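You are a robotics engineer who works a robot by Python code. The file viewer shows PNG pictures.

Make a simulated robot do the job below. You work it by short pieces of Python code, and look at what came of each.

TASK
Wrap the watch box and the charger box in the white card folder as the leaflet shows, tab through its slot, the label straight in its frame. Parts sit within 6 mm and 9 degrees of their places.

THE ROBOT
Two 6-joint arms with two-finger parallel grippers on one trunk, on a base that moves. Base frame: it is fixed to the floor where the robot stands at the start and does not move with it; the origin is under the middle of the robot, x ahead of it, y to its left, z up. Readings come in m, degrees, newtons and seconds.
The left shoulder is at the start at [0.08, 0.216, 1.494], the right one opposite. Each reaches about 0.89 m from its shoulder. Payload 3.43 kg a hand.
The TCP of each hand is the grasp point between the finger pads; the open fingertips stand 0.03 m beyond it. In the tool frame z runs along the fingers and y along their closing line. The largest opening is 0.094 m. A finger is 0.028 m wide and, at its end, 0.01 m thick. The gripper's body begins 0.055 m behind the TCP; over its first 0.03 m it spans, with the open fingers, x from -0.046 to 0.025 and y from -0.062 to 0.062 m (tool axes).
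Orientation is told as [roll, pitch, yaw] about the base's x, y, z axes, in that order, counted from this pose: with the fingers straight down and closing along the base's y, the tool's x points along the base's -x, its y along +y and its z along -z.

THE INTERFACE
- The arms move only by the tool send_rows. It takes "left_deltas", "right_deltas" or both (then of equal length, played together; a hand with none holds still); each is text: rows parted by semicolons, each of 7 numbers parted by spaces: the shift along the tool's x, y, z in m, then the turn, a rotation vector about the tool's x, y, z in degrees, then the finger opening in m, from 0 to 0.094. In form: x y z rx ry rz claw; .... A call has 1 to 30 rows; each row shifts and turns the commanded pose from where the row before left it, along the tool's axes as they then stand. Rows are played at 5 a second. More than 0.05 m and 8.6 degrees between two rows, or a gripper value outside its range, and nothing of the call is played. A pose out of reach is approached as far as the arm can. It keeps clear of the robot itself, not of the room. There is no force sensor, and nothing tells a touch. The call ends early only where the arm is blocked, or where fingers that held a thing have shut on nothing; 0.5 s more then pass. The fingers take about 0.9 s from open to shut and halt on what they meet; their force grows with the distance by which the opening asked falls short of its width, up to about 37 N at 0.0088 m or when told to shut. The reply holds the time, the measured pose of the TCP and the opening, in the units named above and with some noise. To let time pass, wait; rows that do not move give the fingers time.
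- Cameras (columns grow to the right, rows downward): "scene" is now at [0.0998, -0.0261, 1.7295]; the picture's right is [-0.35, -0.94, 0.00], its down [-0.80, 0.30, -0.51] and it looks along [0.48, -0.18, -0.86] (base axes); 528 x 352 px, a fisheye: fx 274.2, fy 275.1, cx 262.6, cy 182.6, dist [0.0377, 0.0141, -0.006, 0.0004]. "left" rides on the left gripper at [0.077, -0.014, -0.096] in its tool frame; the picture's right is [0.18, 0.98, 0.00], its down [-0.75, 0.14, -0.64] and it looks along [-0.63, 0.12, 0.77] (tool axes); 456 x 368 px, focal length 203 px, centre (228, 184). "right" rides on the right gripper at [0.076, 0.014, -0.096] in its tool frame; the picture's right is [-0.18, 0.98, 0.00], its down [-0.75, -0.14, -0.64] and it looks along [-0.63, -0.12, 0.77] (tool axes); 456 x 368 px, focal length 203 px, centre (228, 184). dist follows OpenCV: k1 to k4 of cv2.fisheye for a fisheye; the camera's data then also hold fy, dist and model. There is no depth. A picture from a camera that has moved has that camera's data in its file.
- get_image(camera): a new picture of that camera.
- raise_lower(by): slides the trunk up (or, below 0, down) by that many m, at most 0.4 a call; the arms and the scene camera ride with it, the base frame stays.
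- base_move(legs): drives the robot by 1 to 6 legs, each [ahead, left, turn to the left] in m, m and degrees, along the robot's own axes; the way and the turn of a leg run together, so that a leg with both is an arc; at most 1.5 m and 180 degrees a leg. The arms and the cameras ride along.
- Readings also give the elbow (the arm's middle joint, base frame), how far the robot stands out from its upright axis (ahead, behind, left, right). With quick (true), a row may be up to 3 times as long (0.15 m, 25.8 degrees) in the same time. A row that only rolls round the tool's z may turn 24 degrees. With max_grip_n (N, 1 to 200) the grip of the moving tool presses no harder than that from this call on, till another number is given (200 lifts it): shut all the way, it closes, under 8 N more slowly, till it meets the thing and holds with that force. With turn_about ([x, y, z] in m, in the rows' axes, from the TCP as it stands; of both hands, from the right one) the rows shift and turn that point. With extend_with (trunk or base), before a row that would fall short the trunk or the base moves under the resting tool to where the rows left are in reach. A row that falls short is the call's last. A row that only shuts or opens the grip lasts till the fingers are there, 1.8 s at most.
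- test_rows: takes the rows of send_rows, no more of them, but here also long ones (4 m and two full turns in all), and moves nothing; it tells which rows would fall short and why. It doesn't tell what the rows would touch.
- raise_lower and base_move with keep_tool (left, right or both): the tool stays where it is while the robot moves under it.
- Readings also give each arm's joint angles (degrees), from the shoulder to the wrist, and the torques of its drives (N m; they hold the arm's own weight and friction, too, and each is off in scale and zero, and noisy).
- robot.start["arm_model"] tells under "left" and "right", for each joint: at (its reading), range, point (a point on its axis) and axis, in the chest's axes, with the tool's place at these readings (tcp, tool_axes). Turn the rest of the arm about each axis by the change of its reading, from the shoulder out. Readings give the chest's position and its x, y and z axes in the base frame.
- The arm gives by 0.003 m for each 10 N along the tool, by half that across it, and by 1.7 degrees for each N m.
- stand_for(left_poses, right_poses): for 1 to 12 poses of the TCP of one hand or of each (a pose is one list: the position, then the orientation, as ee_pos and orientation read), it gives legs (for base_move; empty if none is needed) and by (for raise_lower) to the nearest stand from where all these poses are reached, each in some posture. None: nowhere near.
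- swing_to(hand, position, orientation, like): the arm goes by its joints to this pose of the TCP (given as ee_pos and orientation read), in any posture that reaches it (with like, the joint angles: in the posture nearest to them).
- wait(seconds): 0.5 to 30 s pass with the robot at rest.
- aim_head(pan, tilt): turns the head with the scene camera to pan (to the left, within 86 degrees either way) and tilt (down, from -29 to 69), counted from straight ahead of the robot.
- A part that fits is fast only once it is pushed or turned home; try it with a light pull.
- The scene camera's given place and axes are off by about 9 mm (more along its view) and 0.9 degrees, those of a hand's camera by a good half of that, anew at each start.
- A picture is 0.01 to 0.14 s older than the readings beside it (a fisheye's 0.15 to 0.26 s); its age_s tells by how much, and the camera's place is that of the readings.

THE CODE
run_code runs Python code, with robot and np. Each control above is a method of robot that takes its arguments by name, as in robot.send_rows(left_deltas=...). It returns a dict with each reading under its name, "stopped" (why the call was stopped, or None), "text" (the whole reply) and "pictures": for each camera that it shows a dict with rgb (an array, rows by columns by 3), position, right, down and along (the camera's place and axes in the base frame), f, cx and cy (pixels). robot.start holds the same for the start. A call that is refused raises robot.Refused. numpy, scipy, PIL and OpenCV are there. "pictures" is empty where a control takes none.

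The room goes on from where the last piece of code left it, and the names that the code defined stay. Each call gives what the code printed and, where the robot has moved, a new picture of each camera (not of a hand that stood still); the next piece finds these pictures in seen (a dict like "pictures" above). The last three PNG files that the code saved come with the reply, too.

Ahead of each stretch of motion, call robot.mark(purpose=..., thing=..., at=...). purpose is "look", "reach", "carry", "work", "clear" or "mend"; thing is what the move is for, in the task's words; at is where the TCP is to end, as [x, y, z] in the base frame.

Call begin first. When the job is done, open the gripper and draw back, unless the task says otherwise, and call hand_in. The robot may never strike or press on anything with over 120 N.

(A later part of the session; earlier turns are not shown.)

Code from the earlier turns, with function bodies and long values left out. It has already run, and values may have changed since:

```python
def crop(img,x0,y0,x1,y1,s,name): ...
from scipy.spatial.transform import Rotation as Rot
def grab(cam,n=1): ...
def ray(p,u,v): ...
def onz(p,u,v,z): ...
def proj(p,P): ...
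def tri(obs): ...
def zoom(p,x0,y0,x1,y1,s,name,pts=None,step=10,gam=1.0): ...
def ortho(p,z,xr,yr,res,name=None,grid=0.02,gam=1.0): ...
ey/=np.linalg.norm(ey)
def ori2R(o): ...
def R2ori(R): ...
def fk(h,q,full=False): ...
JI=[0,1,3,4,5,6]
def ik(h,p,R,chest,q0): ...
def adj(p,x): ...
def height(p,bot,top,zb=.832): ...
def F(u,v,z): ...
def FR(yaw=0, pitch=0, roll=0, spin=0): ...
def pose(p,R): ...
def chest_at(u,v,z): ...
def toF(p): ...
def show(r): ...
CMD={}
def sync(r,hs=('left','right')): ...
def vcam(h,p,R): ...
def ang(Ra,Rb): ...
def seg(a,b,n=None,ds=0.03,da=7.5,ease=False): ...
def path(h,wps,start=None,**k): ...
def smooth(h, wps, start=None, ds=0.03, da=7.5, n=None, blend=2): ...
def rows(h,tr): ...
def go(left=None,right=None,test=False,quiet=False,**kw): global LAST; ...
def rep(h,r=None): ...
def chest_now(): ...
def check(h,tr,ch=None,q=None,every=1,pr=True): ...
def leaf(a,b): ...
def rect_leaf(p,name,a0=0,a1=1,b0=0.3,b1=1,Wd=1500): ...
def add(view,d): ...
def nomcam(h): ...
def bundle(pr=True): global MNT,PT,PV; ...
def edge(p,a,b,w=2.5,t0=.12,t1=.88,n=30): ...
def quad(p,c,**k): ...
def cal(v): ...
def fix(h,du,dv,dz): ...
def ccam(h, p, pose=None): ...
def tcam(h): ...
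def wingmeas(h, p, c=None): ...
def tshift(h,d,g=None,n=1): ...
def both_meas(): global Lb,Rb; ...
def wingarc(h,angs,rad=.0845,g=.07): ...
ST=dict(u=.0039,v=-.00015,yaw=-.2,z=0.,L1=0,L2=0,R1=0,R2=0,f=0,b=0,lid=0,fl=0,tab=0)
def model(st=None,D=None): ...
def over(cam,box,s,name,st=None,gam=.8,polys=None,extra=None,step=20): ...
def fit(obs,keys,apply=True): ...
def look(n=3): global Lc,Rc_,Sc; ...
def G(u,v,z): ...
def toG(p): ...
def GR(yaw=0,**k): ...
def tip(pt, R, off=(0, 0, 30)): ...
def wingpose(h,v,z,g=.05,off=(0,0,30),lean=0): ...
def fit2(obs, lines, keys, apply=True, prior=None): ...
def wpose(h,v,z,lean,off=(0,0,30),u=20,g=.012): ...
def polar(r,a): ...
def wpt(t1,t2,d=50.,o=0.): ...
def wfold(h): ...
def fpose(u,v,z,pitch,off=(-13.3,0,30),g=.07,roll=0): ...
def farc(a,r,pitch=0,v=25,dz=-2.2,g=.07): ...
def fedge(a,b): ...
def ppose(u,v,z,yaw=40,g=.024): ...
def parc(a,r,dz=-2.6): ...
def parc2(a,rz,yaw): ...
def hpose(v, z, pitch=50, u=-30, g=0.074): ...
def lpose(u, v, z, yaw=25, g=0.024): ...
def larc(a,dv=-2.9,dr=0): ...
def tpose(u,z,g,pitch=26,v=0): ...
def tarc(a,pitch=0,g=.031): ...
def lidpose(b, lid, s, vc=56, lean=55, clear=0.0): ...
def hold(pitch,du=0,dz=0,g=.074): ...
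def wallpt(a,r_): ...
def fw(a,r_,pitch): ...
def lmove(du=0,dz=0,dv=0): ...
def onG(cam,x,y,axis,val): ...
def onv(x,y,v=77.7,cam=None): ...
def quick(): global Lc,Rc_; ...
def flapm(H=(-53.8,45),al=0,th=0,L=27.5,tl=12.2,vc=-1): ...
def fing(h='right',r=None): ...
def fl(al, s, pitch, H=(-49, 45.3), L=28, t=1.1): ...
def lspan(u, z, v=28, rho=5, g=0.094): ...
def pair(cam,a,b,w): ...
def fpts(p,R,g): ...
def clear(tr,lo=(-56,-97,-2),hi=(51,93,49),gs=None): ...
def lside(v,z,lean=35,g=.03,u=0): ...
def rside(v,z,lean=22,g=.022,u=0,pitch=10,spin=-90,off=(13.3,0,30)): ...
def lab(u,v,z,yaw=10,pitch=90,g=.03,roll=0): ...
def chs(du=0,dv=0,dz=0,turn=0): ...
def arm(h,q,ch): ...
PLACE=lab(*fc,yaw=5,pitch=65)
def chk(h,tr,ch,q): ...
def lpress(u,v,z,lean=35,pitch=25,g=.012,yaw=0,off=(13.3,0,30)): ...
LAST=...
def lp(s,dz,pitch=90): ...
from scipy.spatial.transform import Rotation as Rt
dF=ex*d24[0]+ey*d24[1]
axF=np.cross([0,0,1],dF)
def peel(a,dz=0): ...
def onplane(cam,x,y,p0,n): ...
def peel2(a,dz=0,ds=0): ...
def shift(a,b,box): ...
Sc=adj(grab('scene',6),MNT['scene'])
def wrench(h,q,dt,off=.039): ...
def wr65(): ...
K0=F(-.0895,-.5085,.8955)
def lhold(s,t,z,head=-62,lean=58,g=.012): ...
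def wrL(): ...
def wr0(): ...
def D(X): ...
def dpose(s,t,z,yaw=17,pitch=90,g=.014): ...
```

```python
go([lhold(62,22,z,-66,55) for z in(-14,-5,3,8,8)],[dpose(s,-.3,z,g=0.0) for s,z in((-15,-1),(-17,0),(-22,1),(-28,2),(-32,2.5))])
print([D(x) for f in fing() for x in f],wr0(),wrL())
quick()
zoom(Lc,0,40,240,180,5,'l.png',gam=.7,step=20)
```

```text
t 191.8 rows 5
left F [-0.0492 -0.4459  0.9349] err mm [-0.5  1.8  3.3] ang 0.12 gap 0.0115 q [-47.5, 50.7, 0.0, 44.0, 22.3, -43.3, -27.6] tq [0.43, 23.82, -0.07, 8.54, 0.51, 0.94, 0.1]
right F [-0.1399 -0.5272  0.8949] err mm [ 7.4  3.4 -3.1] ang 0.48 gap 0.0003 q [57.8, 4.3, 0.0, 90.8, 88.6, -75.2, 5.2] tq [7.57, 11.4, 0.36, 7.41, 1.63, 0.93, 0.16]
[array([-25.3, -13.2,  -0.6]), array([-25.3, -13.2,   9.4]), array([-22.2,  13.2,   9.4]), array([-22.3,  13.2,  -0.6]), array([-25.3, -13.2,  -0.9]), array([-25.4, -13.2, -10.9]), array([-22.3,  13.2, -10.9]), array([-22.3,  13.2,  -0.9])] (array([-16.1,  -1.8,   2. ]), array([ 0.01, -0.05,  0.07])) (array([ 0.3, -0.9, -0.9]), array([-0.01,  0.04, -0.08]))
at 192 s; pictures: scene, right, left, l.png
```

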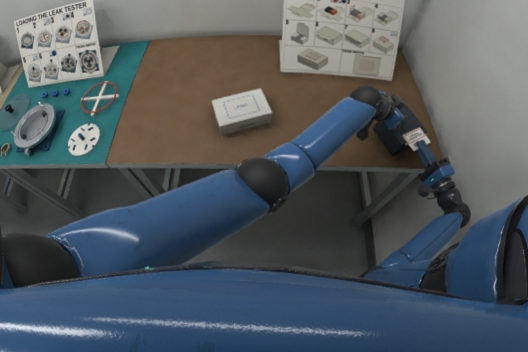

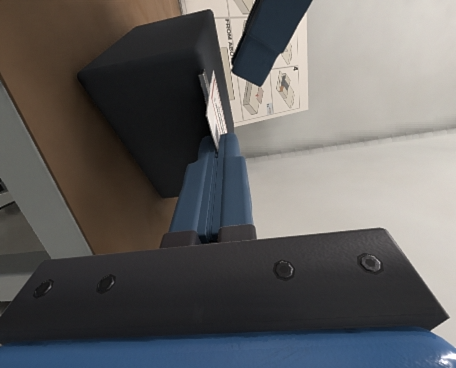

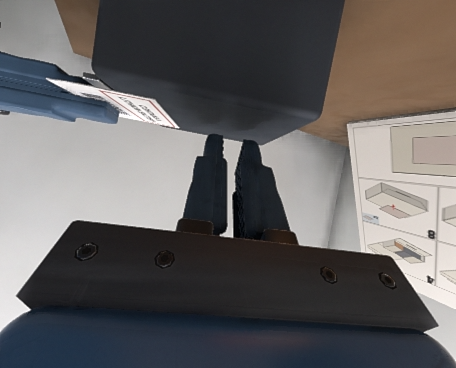

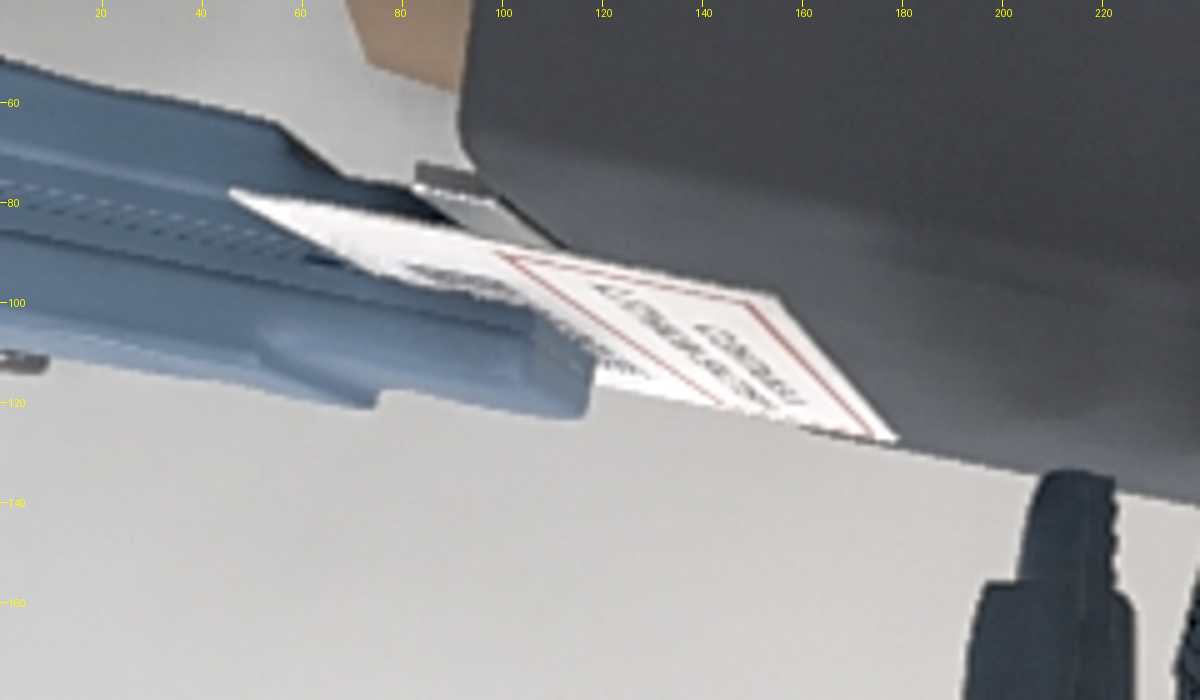

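```python
robot.mark(purpose='mend',thing='label dispenser, back to its place',at=[float(x) for x in dpose(-2,0,-1)[0]])
go(None,[dpose(s,1,z,g=0.0) for s,z in((-26,-1),(-18,-4),(-10,-5),(-2,-5),(5,-5),(8,-5))])
print([D(x) for f in fing() for x in f],wr0(),wrL())
quick()
zoom(Lc,0,40,240,180,5,'l.png',gam=.7,step=20)
```

```text
t 193.4 rows 6
right F [-0.1226 -0.5198  0.8954] err mm [-11.3  -6.7   4.9] ang 1.24 gap 0.0003 q [54.0, 4.7, 0.0, 89.1, 89.7, -70.6, 3.8] tq [-9.05, 8.06, 0.45, 3.44, -1.1, -0.73, -0.03]
[array([ -6.8, -13.9,   0.6]), array([ -7. , -13.9,  10.6]), array([-3.6, 12.5, 10.7]), array([-3.4, 12.5,  0.7]), array([ -6.8, -13.9,   0.3]), array([ -6.6, -13.9,  -9.7]), array([-3.2, 12.5, -9.6]), array([-3.4, 12.5,  0.4])] (array([23.7, -0.5, -9.3]), array([-0.17,  0.03,  0.02])) (array([0.1, 1.2, 0.5]), array([ 0.01, -0.03, -0.06]))
at 193 s; pictures: scene, right, left, l.png
```

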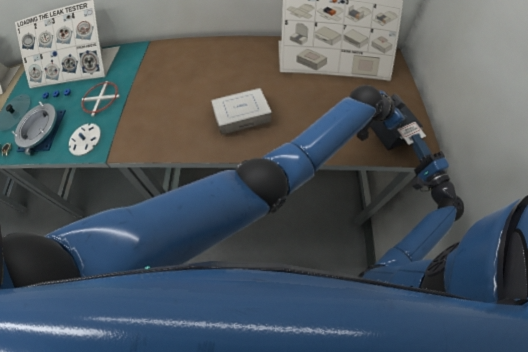

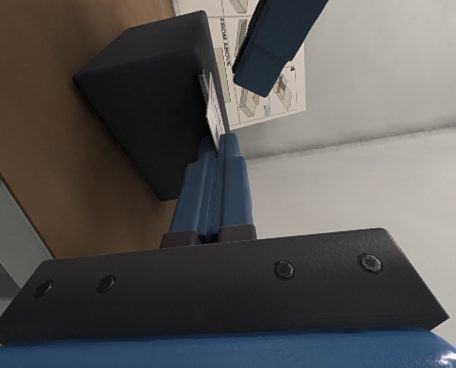

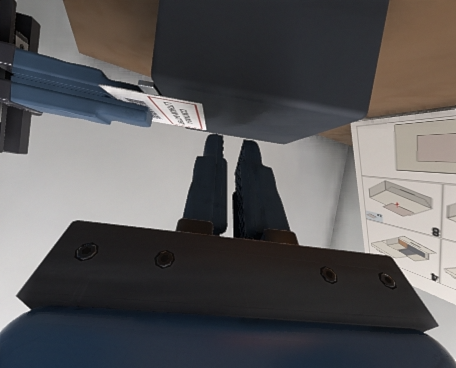

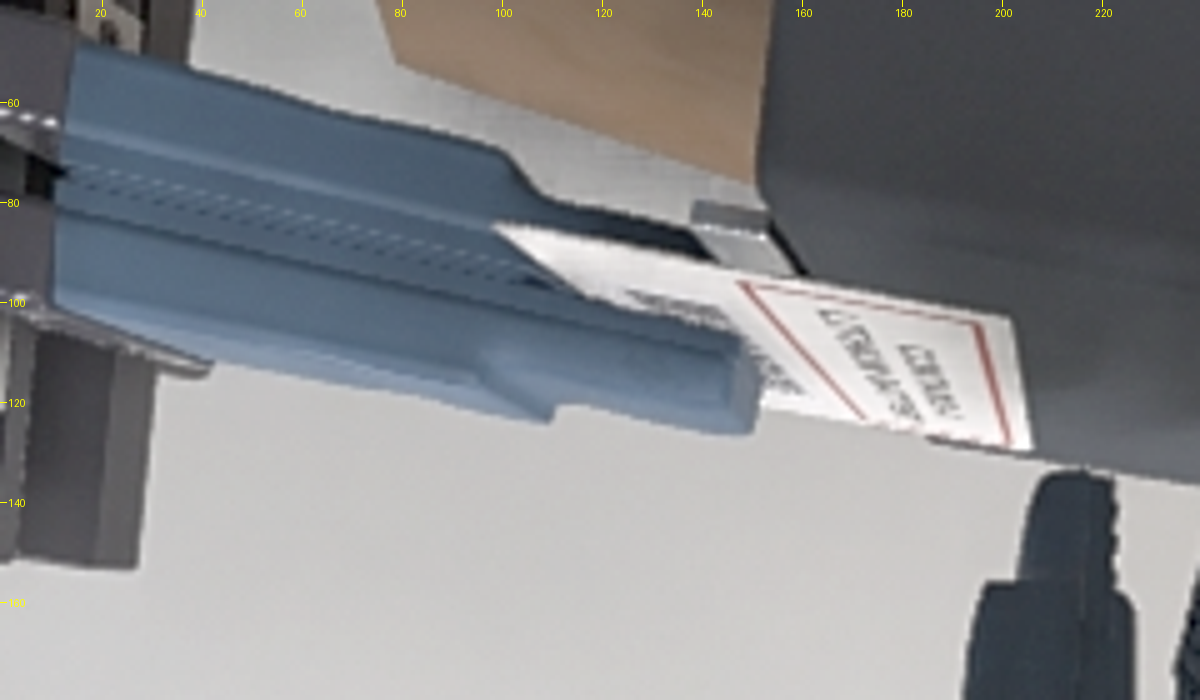

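```python
N0=dpose(-4,-1,-1,g=0.0)       # unloaded pose of the present pinch
KP=K0+(dF*(-2.2-.5+1)+np.array([0,0,-1]))/1000
def peel3(a,dz=0,ds=0,dt=0):
    Q=Rt.from_rotvec(axF*np.radians(a)).as_matrix();return (KP+Q@(N0[0]-KP)+(np.array([0,0,dz])+dF*ds+axF*dt)/1000,Q@N0[1],0.0)
for du,dv,dz in((.1,-.06,.17),(.14,-.08,.2),(.14,-.1,.23),(.14,0,.13),(.14,-.05,.16)):
    ch=chs(du,dv,dz);print('--',du,dv,dz)
    q=[35,19,0,112,14,-106,40]
    for a in(40,60,90,110,120,130):
        q,e=ik('right',*peel3(a,8)[:2],ch,q);print(a,q.round(),round(e,1))
    for lean in(45,55):
        q,e=ik('left',*lhold(75,15,-20,-66,lean)[:2],ch,LAST['left_joint angles']);print('L',lean,q.round(),round(e,1))
for a in(90,110,125):
    p,R,_=peel3(a);print(a,'cam',D(p+R@[.076,.014,-.096]),'body',[D(p+R@[x,y,-.055]) for x,y in((.025,.062),(.025,-.062))])
p,R,_=lhold(75,15,0,-66,55);print('L block',D(p+R@[-.046,0,-.055]),D(p+R@[-.046,0,-.12]),'body',[D(p+R@[-.025,y,-.055]) for y in(.062,-.062)])
```

```text
-- 0.1 -0.06 0.17
40 [ 52. -10.   0. 104.  47. -75.  12.] 0.0
60 [ 41.  -6.   0. 110.  23. -84.  28.] 0.0
90 [  25.    4.    0.  103.   -5. -103.   40.] 0.0
110 [  17.   13.    0.   90.  -20. -112.   42.] 0.0
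120 [  14.   17.    0.   81.  -27. -115.   42.] 1.9
130 [  11.   21.    0.   71.  -33. -115.   43.] 8.9
L 45 [-50.  41.   0.  32.  23. -30. -31.] 0.0
L 55 [-49.  35.   0.  35.  40. -22. -47.] 0.0
-- 0.14 -0.08 0.2
40 [ 57. -16.   0. 103.  49. -74.   4.] 0.0
60 [ 44. -14.   0. 111.  25. -79.  24.] 0.0
90 [ 24.  -3.   0. 107.  -5. -98.  41.] 0.0
110 [  16.    6.    0.   94.  -19. -110.   44.] 0.0
120 [  12.   10.    0.   85.  -26. -114.   45.] 0.0
130 [  10.   14.    0.   75.  -31. -115.   46.] 5.9
L 45 [-52.  31.   0.  43.  19. -32. -26.] 0.0
L 55 [-52.  27.   0.  44.  36. -21. -42.] 0.0
-- 0.14 -0.1 0.23
40 [ 54. -17.   0.  99.  50. -69.   1.] 0.0
60 [ 40. -16.   0. 107.  24. -73.  24.] 0.0
90 [ 21.  -5.   0. 103.  -5. -93.  44.] 0.0
110 [  13.    5.    0.   90.  -18. -106.   49.] 0.0
120 [  10.   10.    0.   80.  -24. -110.   50.] 0.0
130 [   7.   16.    0.   68.  -28. -113.   52.] 0.0
L 45 [-51.  31.   0.  38.  25. -27. -33.] 0.0
L 55 [-50.  27.   0.  37.  51. -17. -59.] 0.0
-- 0.14 0 0.13
40 [ 65.  -5.   0. 106.  49. -89.   9.] 0.0
60 [ 54.  -3.   0. 113.  27. -95.  21.] 0.0
90 [  36.    5.    0.  110.   -4. -109.   29.] 0.0
110 [  26.   11.    0.  100.  -23. -115.   30.] 3.4
120 [  22.   13.    0.   94.  -31. -115.   30.] 10.0
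130 [  19.   15.    0.   86.  -39. -115.   29.] 15.7
L 45 [-57.  44.   0.  32.  12. -33. -16.] 0.0
L 55 [-57.  38.   0.  39.  20. -23. -24.] 0.0
-- 0.14 -0.05 0.16
40 [ 60. -12.   0. 108.  48. -82.   8.] 0.0
60 [ 48. -10.   0. 115.  25. -88.  23.] 0.0
90 [  29.   -0.    0.  110.   -5. -105.   36.] 0.0
110 [  20.    8.    0.   98.  -21. -115.   38.] 0.0
120 [  16.   10.    0.   92.  -29. -115.   38.] 8.3
130 [  13.   12.    0.   85.  -36. -115.   38.] 16.3
L 45 [-54.  34.   0.  46.  14. -36. -20.] 0.0
L 55 [-54.  29.   0.  48.  25. -25. -30.] 0.0
90 cam [ 12.3  89.8 117.1] body [array([60.3, 34.2, 82.6]), array([-63.7,  34.2,  82.6])]
110 cam [ 51.8  89.8 105.2] body [array([85.2, 34.2, 56.4]), array([-31.4,  34.2,  98.8])]
125 cam [77.5 89.8 87.7] body [array([97.1, 34.2, 31.9]), array([ -4.5,  34.2, 103.1])]
L block [75.  50.6 97.3] [ 75.  103.9 134.6] body [array([137. ,  62.7,  80.1]), array([13. , 62.7, 80.1])]
at 193 s; pictures: none, as the robot has not moved
```

```python
for dz in(.13,.17,.2):
    ch=chs(0,0,dz);print('--',dz)
    q=[35,19,0,112,14,-106,40]
    for a in(55,90,100,110,115,120):
        q,e=ik('right',*peel3(a,6)[:2],ch,q);print(a,q.round(),round(e,1))
```

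```text
-- 0.13
55 [ 40.  11.   0.  94.  28. -83.  30.] 0.0
90 [  26.   24.    0.   83.   -5. -102.   39.] 0.0
100 [  23.   28.    0.   75.  -13. -105.   39.] 0.0
110 [  20.   33.    0.   65.  -20. -107.   41.] 0.0
115 [  18.   36.    0.   59.  -23. -108.   41.] 0.0
120 [  17.   40.    0.   51.  -26. -108.   43.] 0.0
-- 0.17
55 [ 40.  10.   0.  88.  28. -77.  26.] 0.0
90 [ 26.  23.   0.  77.  -5. -95.  39.] 0.0
100 [ 23.  28.   0.  69. -12. -99.  41.] 0.0
110 [  20.   34.    0.   57.  -19. -100.   43.] 0.0
115 [  18.   37.    0.   50.  -22. -100.   45.] 0.0
120 [ 17.  42.   0.  40. -25. -99.  47.] 0.0
-- 0.2
55 [ 40.  10.   0.  83.  29. -72.  24.] 0.0
90 [ 26.  23.   0.  72.  -5. -90.  40.] 0.0
100 [ 23.  28.   0.  63. -12. -93.  42.] 0.0
110 [ 20.  35.   0.  50. -19. -94.  45.] 0.0
115 [ 18.  39.   0.  40. -22. -94.  47.] 0.0
120 [ 17.  47.   0.  24. -25. -90.  51.] 0.0
at 193 s; pictures: none, as the robot has not moved
```

```python
robot.mark(purpose='work',thing='label, peeled off its dispenser',at=[float(x) for x in peel3(100,4)[0]])
TR=[dpose(1,0,-3,g=0.0),peel3(2)]+[peel3(a,.5) for a in(8,16,24,32,40,48,55)]
TL=smooth('left',[lhold(55,50,25,-66,55),lhold(30,190,40,-66,55)],n=len(TR),blend=1)
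go(TL,TR)
r=robot.raise_lower(by=0.13,keep_tool='both');LAST=r;print(r['stopped']);rep('right');rep('left')
if not r['stopped']:
    t1=[peel3(a,dz) for a,dz in((60,1),(68,1.5),(76,2),(84,2.5),(91,3),(96,3.5),(99,4))]
    res=robot.test_rows(right_deltas=rows('right',t1))['text'];print(res)
    if 'every' in res: go(None,t1)
look(2)
zoom(Rc_,160,30,330,200,6,'r.png',gam=.8,step=10)
zoom(Lc,130,80,290,200,7,'l.png',gam=.8,step=10)
```

```text
t 196.4 rows 9
left F [-0.1471 -0.3061  0.9659] err mm [-0.8  1.1  2.3] ang 0.26 gap 0.0115 q [-44.3, 21.9, 0.0, 100.9, 18.8, -70.7, -19.4] tq [0.71, 16.46, -0.3, 8.17, 0.52, 1.05, 0.02]
right F [-0.1104 -0.5143  0.922 ] err mm [-1.4 -0.1  0.7] ang 0.93 gap 0.0002 q [40.9, 16.7, 0.0, 110.0, 28.0, -101.4, 38.6] tq [1.3, 15.61, 0.5, 5.2, 0.28, 0.79, 0.63]
None
right F [-0.1104 -0.5145  0.9221] err mm [-1.5 -0.3  0.8] ang 0.84 gap 0.0002 q [41.1, 10.2, 0.0, 94.5, 28.0, -82.1, 28.2] tq [1.32, 14.05, 0.42, 5.6, 0.46, 0.74, 0.6]
left F [-0.1472 -0.3057  0.9657] err mm [-0.9  1.5  2.1] ang 0.26 gap 0.0115 q [-44.3, 16.3, 0.0, 85.1, 23.1, -50.7, -28.1] tq [0.37, 15.31, -0.19, 9.12, 0.45, 0.86, 0.11]
every row is in reach
t 201.3 rows 7
right F [-0.0904 -0.5049  0.9313] err mm [-2.9 -0.1  1.1] ang 0.1 gap 0.0002 q [23.4, 26.8, 0.0, 78.1, -11.9, -105.4, 39.0] tq [0.56, 18.02, 0.0, 6.16, -0.07, -0.16, 0.06]
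at 201 s; pictures: scene, right, left, r.png, l.png
```

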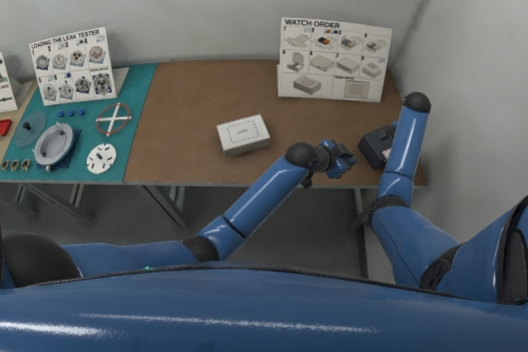

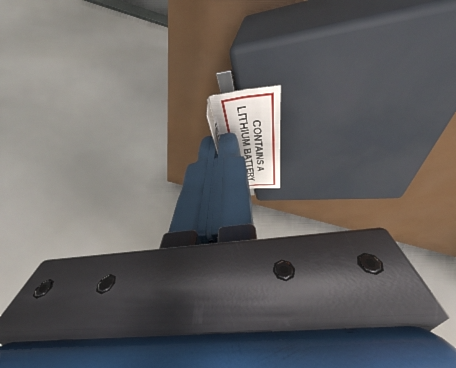

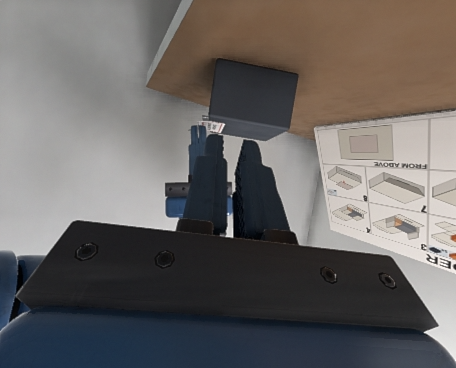

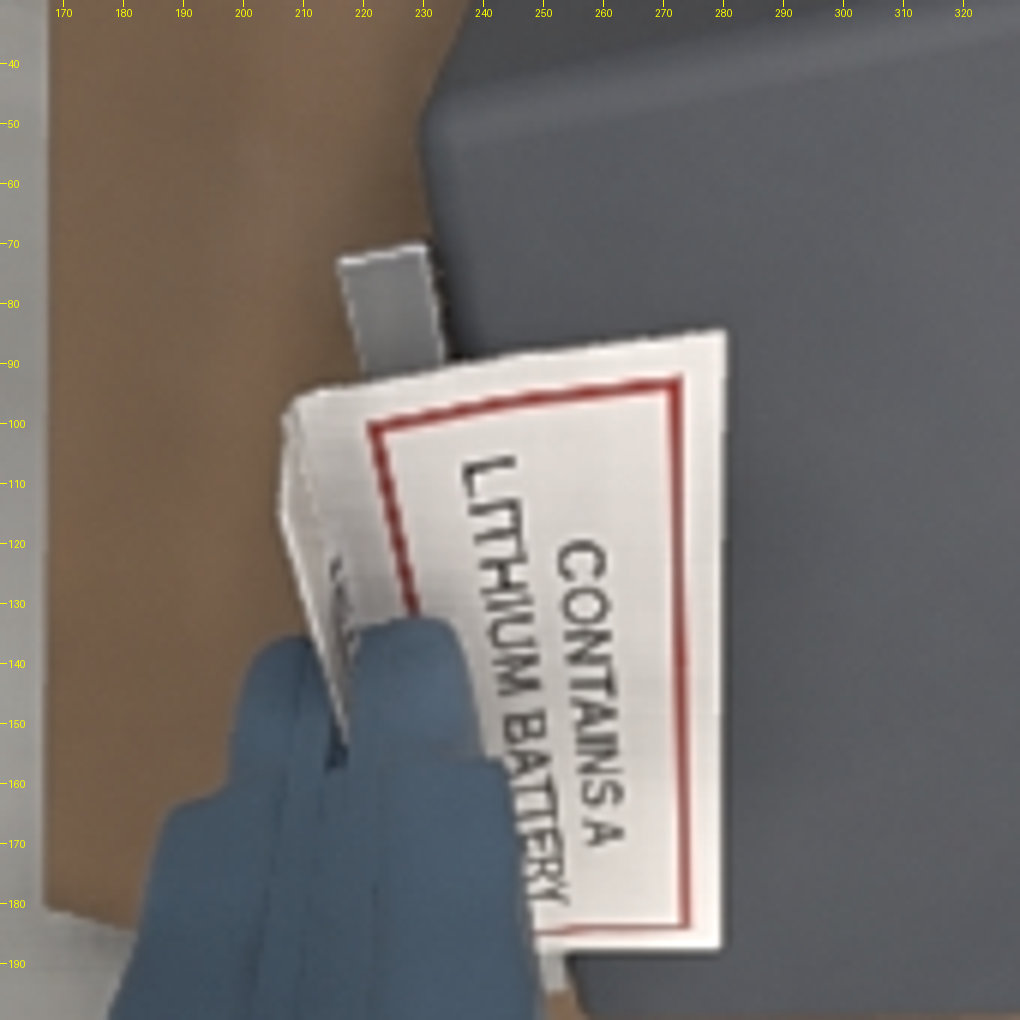

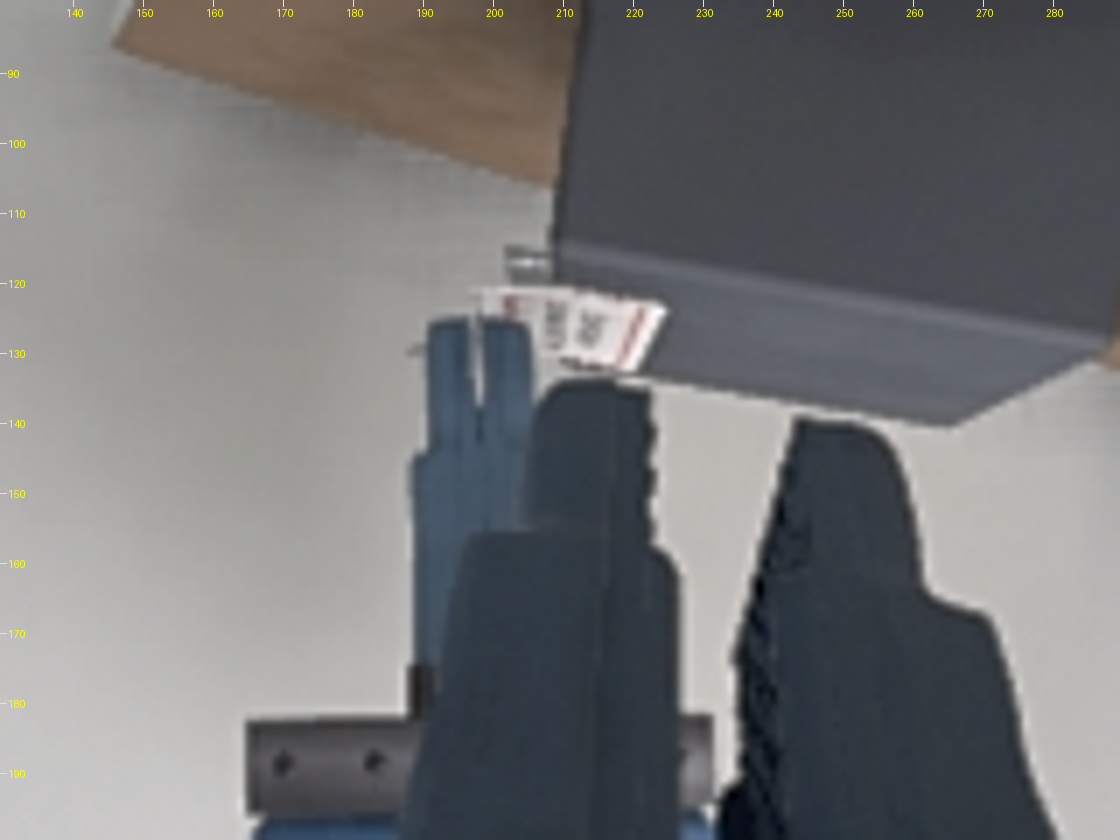

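```python
look(4)
zoom(Lc,185,105,235,140,24,'l.png',gam=.9,step=5)
for nm,a,b in(('k1',(197.5,120.7),(207,95.5)),('k2',(212,120.6),(246,88.2)),('BL',(224.7,123.3),(280.3,84.4)),('BR',(220.5,132.3),(279.5,187.3)),('barF',(201.8,117),(215.7,72.5)),('barB',(207.5,117.8),(230.3,70))):
    X,res=tri([(Lc,*a),(Rc_,*b)]);print(nm,D(X),res)
print([D(x) for f in fing() for x in f])
```

```text
k1 [-3.7 38.5  4.4] [array([-0.1,  0. ]), array([ 0.1, -0.1])]
k2 [16.2 38.   0.6] [array([0.4, 0. ]), array([-1.1,  0.2])]
BL [33.8 38.   1.2] [array([0.3, 0.1]), array([-0.9,  0.1])]
BR [ 33.4 -41.2   0.5] [array([0.1, 0. ]), array([-0.2, -0. ])]
barF [ 2.1 47.8  0.6] [array([ 0.3, -0. ]), array([-0.7,  0.2])]
barB [ 9.7 47.8  0.3] [array([ 0.3, -0. ]), array([-0.8,  0.2])]
[array([ -3.7, -13.2,   8. ]), array([  6.2, -13.2,   6.4]), array([ 5.7, 13.2,  3.2]), array([-4.2, 13.2,  4.8]), array([ -3.9, -13.2,   8. ]), array([-13.8, -13.2,   9.6]), array([-14.3,  13.2,   6.4]), array([-4.4, 13.2,  4.8])]
at 201 s; pictures: l.png
```

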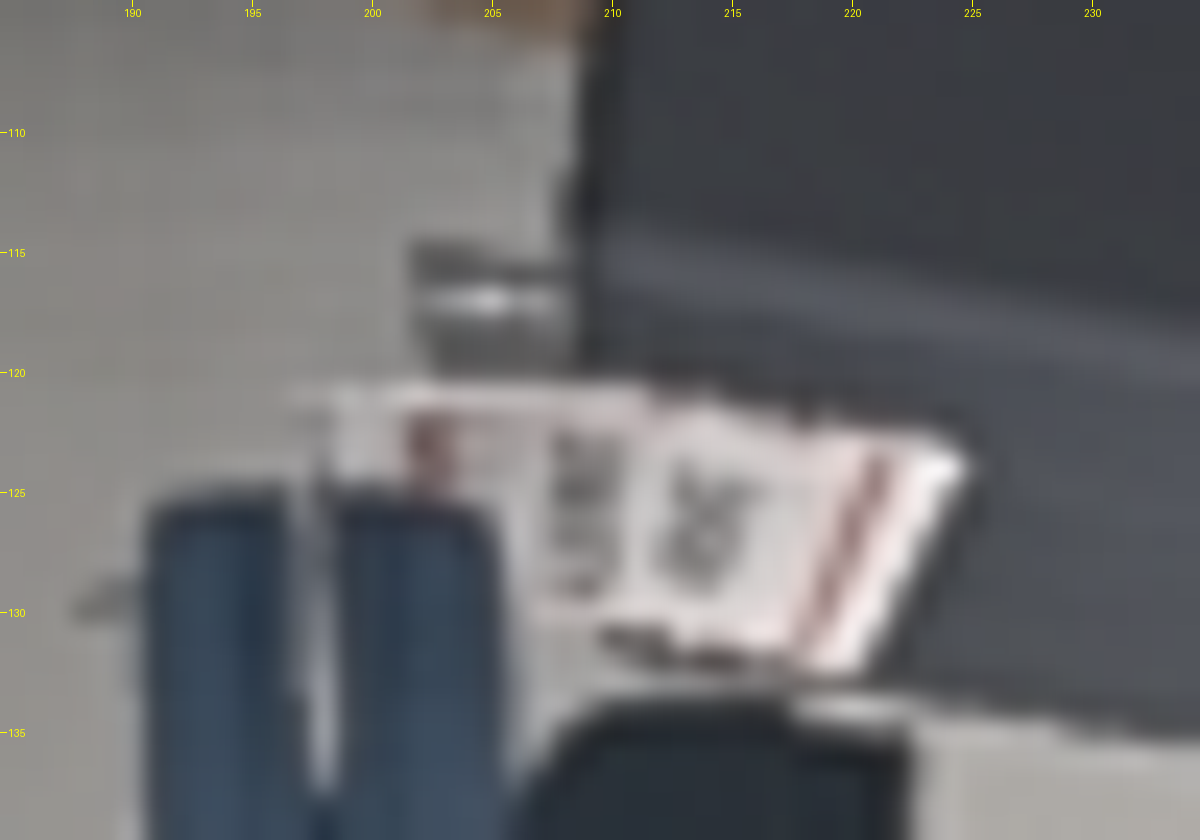

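```python
go(None,[peel3(98,8,.8),peel3(96,12,2),peel3(93,15.6,3.5)])
FREE95=np.array([.56,18.0,6.1,-.05,-.1,.06])
def wr95(): return wrench('right',LAST['right_joint angles'],np.array(LAST['right_joint torques'])[JI]-FREE95,off=.033)
print(wr95())
look(2)
zoom(Rc_,160,30,330,200,6,'r.png',gam=.8,step=10)
zoom(Lc,175,100,245,150,16,'l.png',gam=.9,step=5)
```

```text
t 202.3 rows 3
right F [-0.0912 -0.5043  0.9437] err mm [-3.8  0.4  1.6] ang 0.23 gap 0.0002 q [25.2, 25.0, 0.0, 83.7, -7.2, -105.4, 38.6] tq [0.26, 17.19, 0.18, 5.84, -0.03, 0.01, 0.04]
(array([ 0.5, -0.1, -1.4]), array([-0.07,  0.04,  0.02]))
at 202 s; pictures: scene, right, r.png, l.png
```

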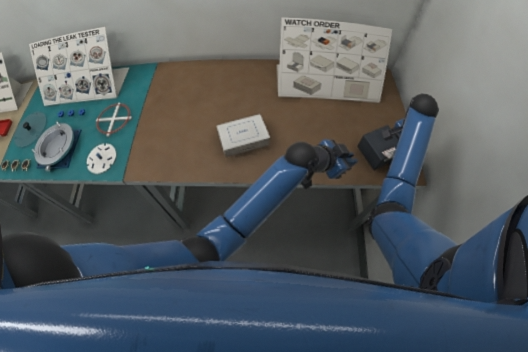

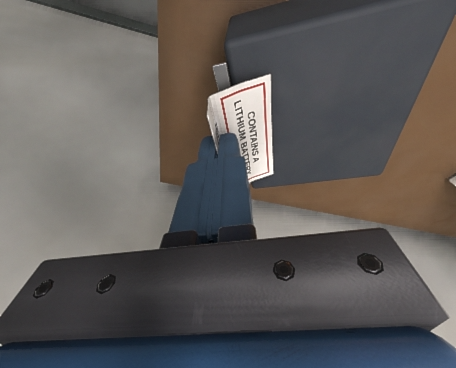

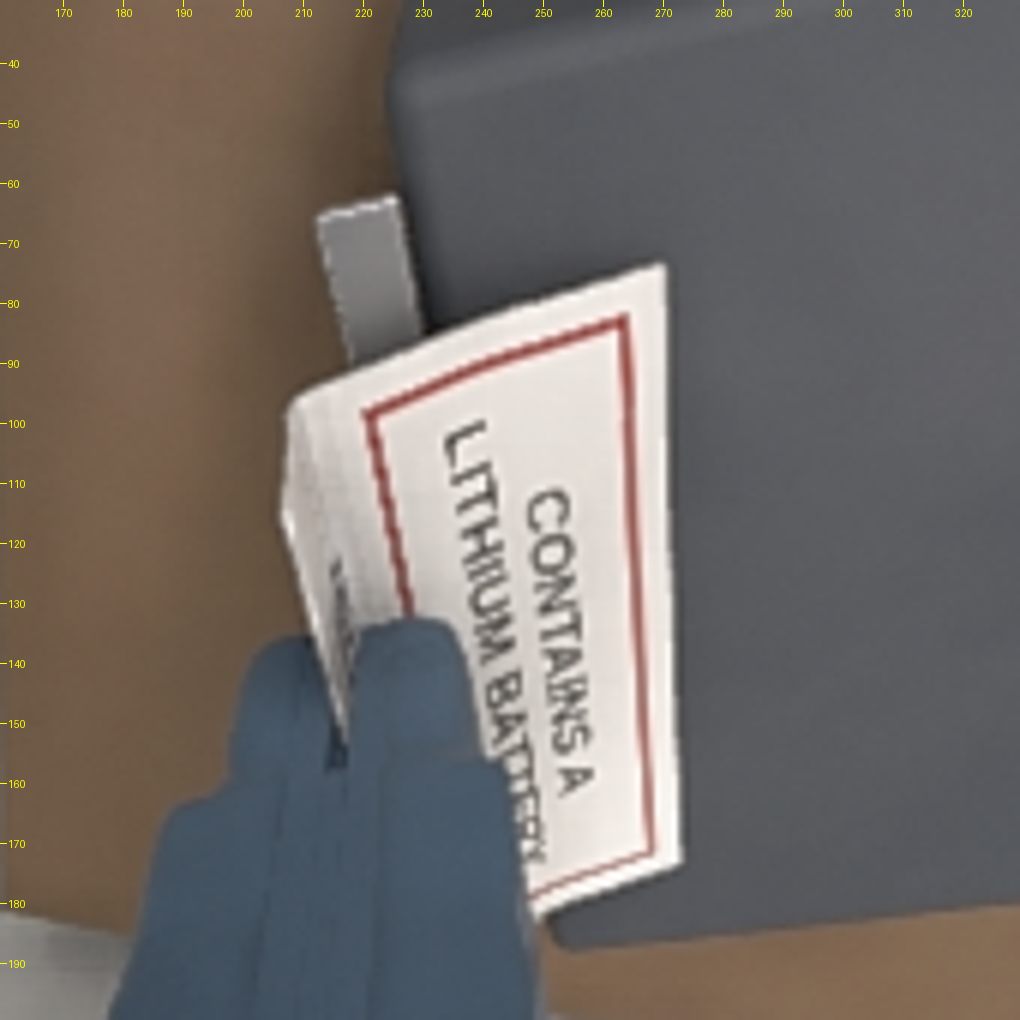

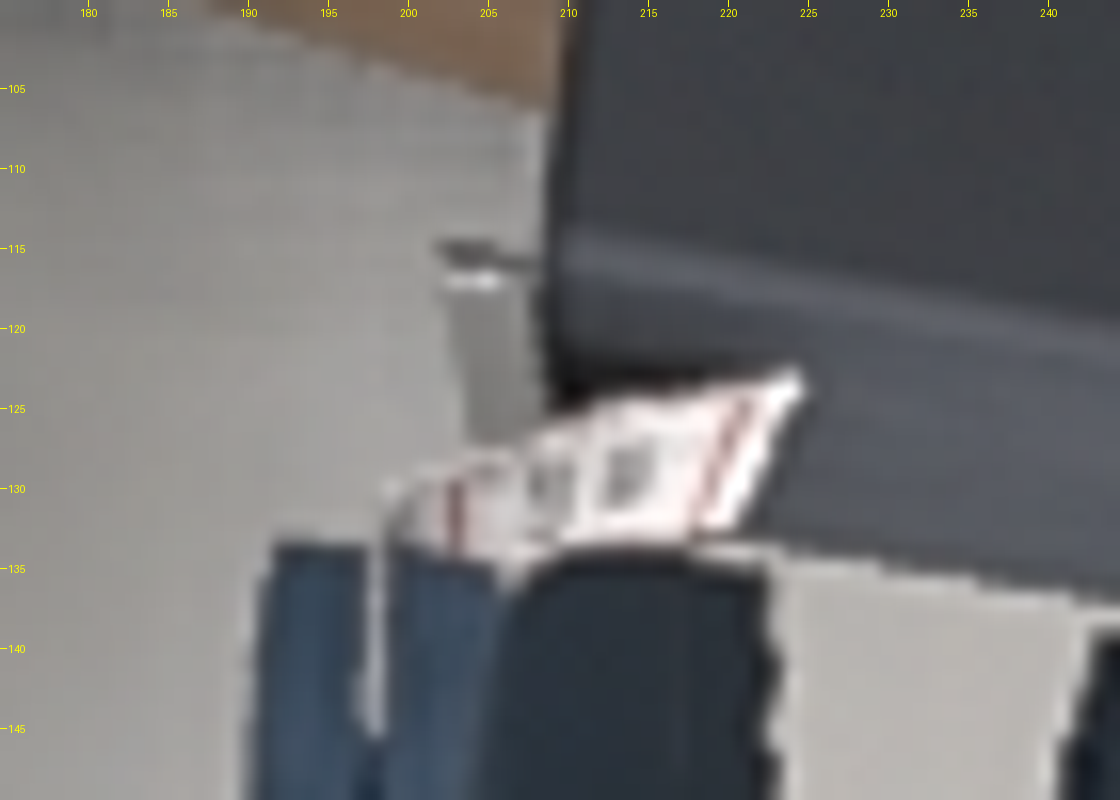

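```python
robot.mark(purpose='carry',thing='label',at=[float(x) for x in PLACE[0]])
go(None,[peel3(90,21,4.5),peel3(87,27,6)])
w_=wr95();print(w_)
if abs(w_[0][0])<3.5 and w_[0][2]<2.5:
    go(None,[peel3(83,36,6),peel3(77,46,5),peel3(72,52,4)])
look(3)
zoom(Rc_,160,30,330,200,6,'r.png',gam=.8,step=10)
zoom(Lc,150,100,260,200,10,'l.png',gam=.9,step=10)
```

```text
t 203.2 rows 2
right F [-0.092  -0.5052  0.9539] err mm [-3.9 -0.2  0.4] ang 0.26 gap 0.0002 q [27.3, 23.1, 0.0, 88.6, -2.0, -104.5, 38.4] tq [0.28, 17.6, 0.41, 6.26, 0.18, 0.02, 0.02]
(array([ 0.7,  0.1, -0.3]), array([-0.  , -0.06,  0.05]))
t 204.2 rows 3
right F [-0.1    -0.5079  0.978 ] err mm [-2.5  1.3  1. ] ang 0.31 gap 0.0002 q [33.5, 18.2, 0.0, 98.9, 11.5, -101.1, 37.6] tq [0.75, 15.29, 0.07, 6.31, 0.39, 0.36, 0.04]
at 204 s; pictures: scene, right, r.png, l.png
```

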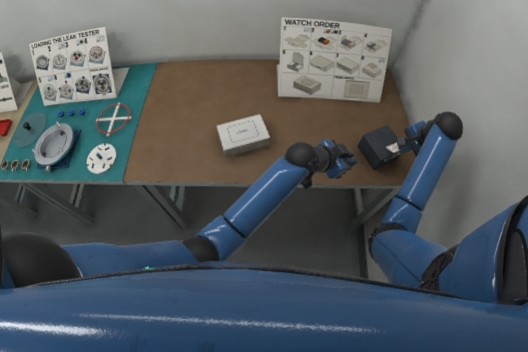

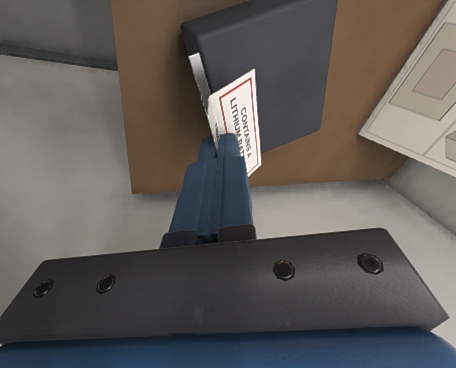

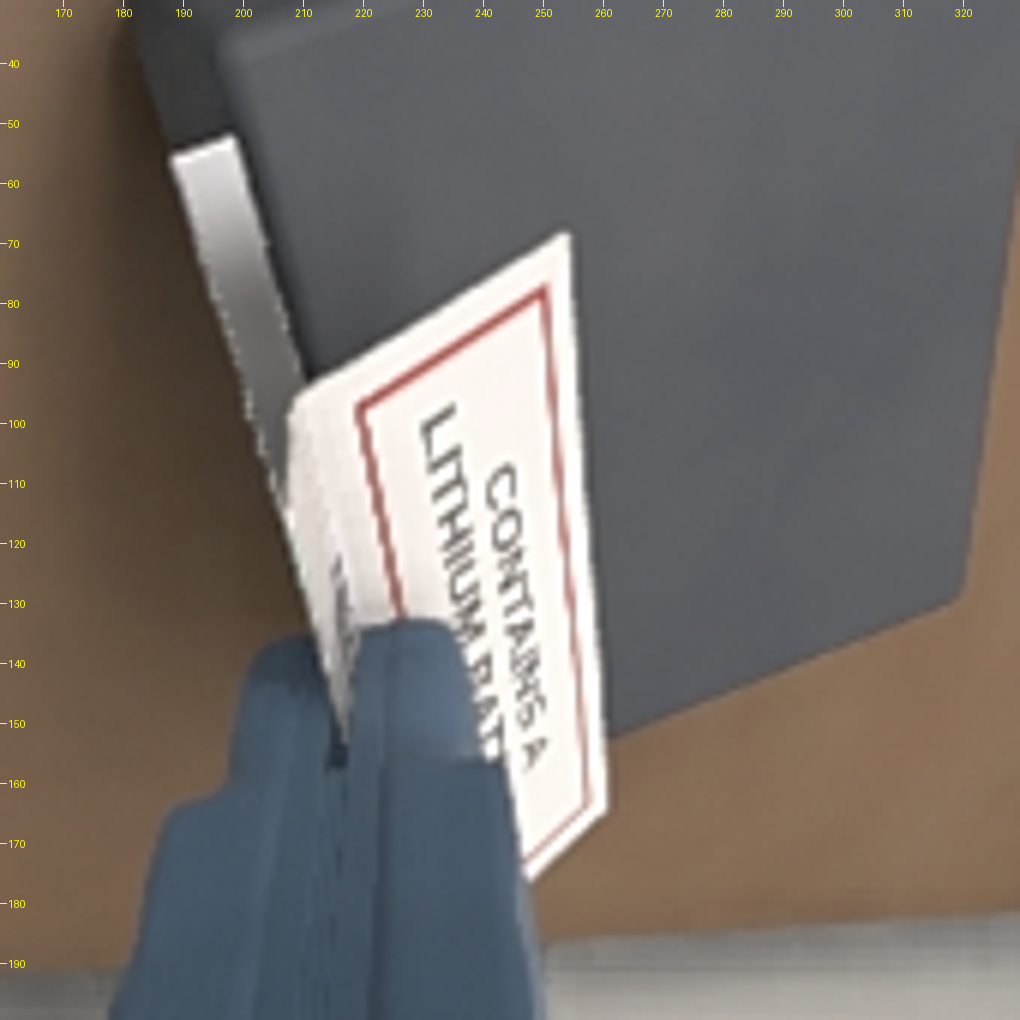

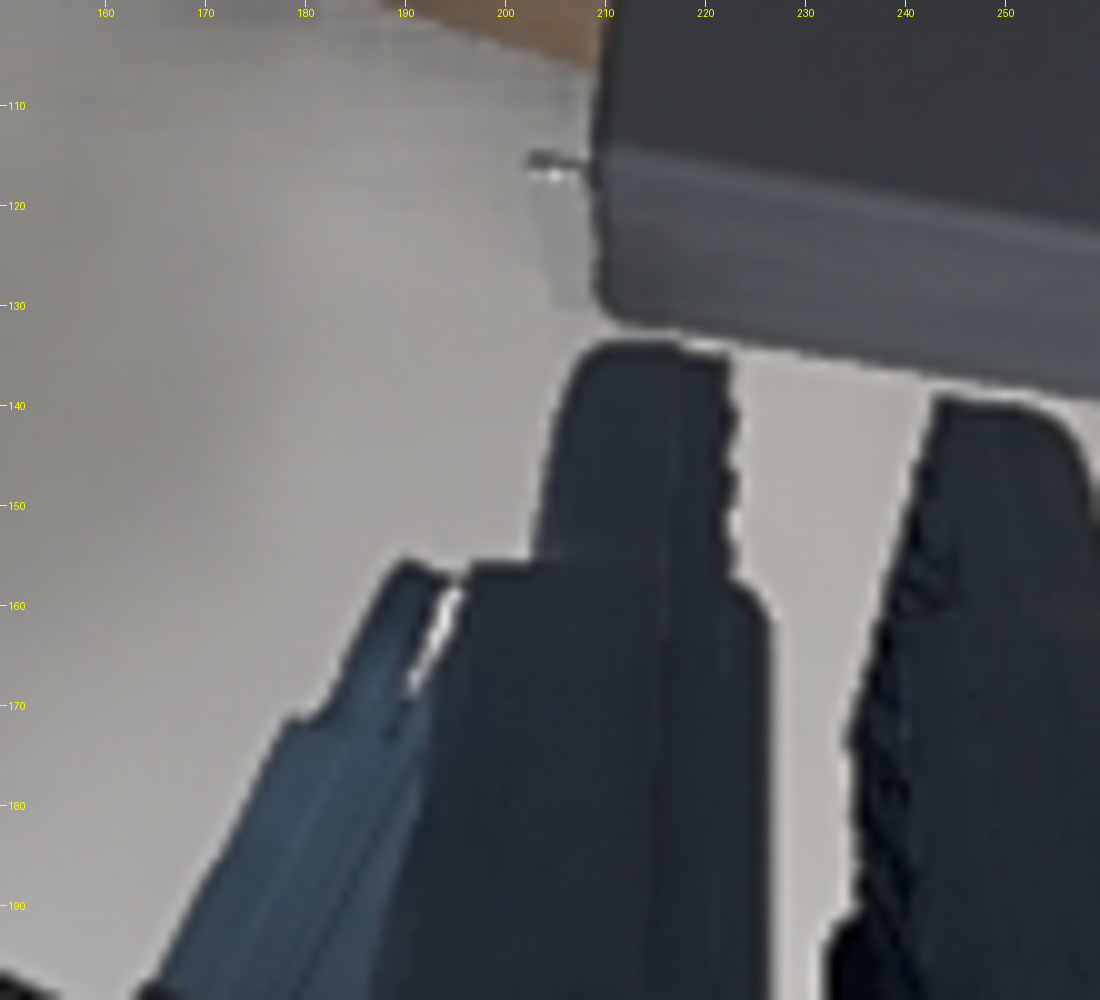

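```python
R99=peel3(99)[1]
HT=np.array([0,0,30])+R99.T@(dF*(-.1)+axF*(-1.6)+np.array([0,0,-2.5]));print(HT)
def lpl(u,v,z,a,yaw=0,g=0.0):
    R=Rot.from_euler('z',ST['yaw']+yaw-24,degrees=True).as_matrix()@peel3(a)[1];return (tip(G(u,v,z),R,HT),R,g)
PRE=lpl(-7.8,1.3,72,70)
TR=smooth('right',[lpl(-50,-230,112,70),lpl(-10,-25,88,70),PRE],ds=.04,blend=2)
WATCH2=wpose('left',112,72,45,off=(0,0,30),u=12,g=.094)
p,R,_=CMD['left']
TL=smooth('left',[(WATCH2[0]+np.array([0,0,.04])-ey*.06,WATCH2[1],.094),WATCH2],ds=.045,blend=2)
print(len(TL),len(TR))
check('right',TR+[lpl(-7.8,1.3,48,90)]);check('left',TL)
print([round(float(np.linalg.norm(a[0]-TL[min(i,len(TL)-1)][0])),2) for i,a in enumerate(TR)])
print([toG(p+R@[.077,-.014,-.096]).round() for p,R,_ in TL]);print([toG(p+R@[.0133,0,.03]).round() for p,R,_ in TL])
go(TL,TR,test=True)
```

```text
[-1.2854  0.2923 32.6613]
12 15
right n 16 maxerr 0.0 at 14 min [ -30.   17.    0.   33.  -11. -100.   40.] max [ 31.  49.   0.  99.  11. -82. 102.] step 38.0
left n 12 maxerr 0.0 at 11 min [-42.  11.   0.  75.  25. -89. -81.] max [ 12.  21.   0.  94.  45. -53. -31.] step 6.0
[0.21, 0.22, 0.22, 0.23, 0.23, 0.24, 0.24, 0.25, 0.25, 0.25, 0.24, 0.22, 0.19, 0.15, 0.13]
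[array([-258., -102.,  135.]), array([-231.,  -68.,  137.]), array([-204.,  -33.,  138.]), array([-178.,    1.,  139.]), array([-151.,   35.,  140.]), array([-124.,   69.,  142.]), array([-97., 103., 143.]), array([-70., 137., 144.]), array([-44., 171., 145.]), array([-22., 205., 137.]), array([ -8., 239., 118.]), array([ -2., 256., 107.])]
[array([-233., -240.,  114.]), array([-207., -205.,  113.]), array([-182., -171.,  111.]), array([-156., -136.,  110.]), array([-131., -102.,  109.]), array([-105.,  -67.,  107.]), array([-79., -32., 106.]), array([-54.,   2., 105.]), array([-29.,  37., 103.]), array([-8., 71., 93.]), array([  6., 105.,  74.]), array([ 12., 121.,  63.])]
every row is in reach
at 204 s; pictures: scene
```

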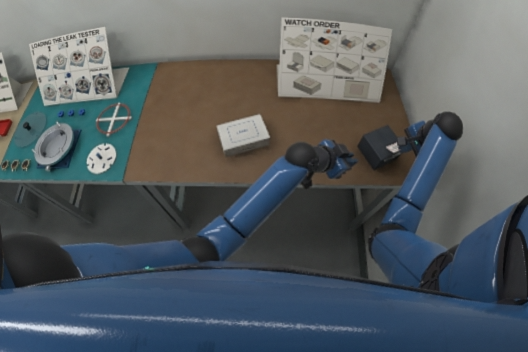

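```python
PRE=lpl(-7.8,1.3,77,70)
TR=smooth('right',[lpl(-70,-230,118,70),lpl(-10,-25,92,70),PRE],ds=.04,blend=2)
WATCH2=wpose('left',122,72,45,off=(0,0,30),u=12,g=.094)
TL=smooth('left',[(WATCH2[0]+np.array([0,0,.04])-ey*.06,WATCH2[1],.094),WATCH2],ds=.045,blend=2)
robot.mark(purpose='carry',thing='label',at=[float(x) for x in lpl(-7.8,1.3,48.6,88)[0]])
go(TL,TR)
look(4)
zoom(Rc_,130,10,350,220,5,'r.png',gam=1.3,step=10)
zoom(Lc,130,70,310,200,7,'l.png',gam=1.1,step=10)
zoom(Sc,205,95,295,175,11,'s.png',gam=1,step=5)
```

```text
t 208.1 rows 15
left F [-0.0279  0.1426  0.9147] err mm [-1.3  2.8  0.5] ang 0.5 gap 0.094 q [13.7, 20.4, 0.0, 75.0, 45.2, -90.1, -82.7] tq [0.66, 15.1, -0.29, 8.1, 1.08, 0.09, 0.09]
right F [-0.014   0.0014  0.9301] err mm [-2.6  1.   1.9] ang 0.35 gap 0.0002 q [-30.4, 29.1, 0.0, 72.3, -10.7, -83.3, 102.4] tq [0.42, 18.92, 0.16, 6.77, -0.06, 0.25, 0.06]
at 208 s; pictures: scene, right, left, r.png, l.png, s.png
```

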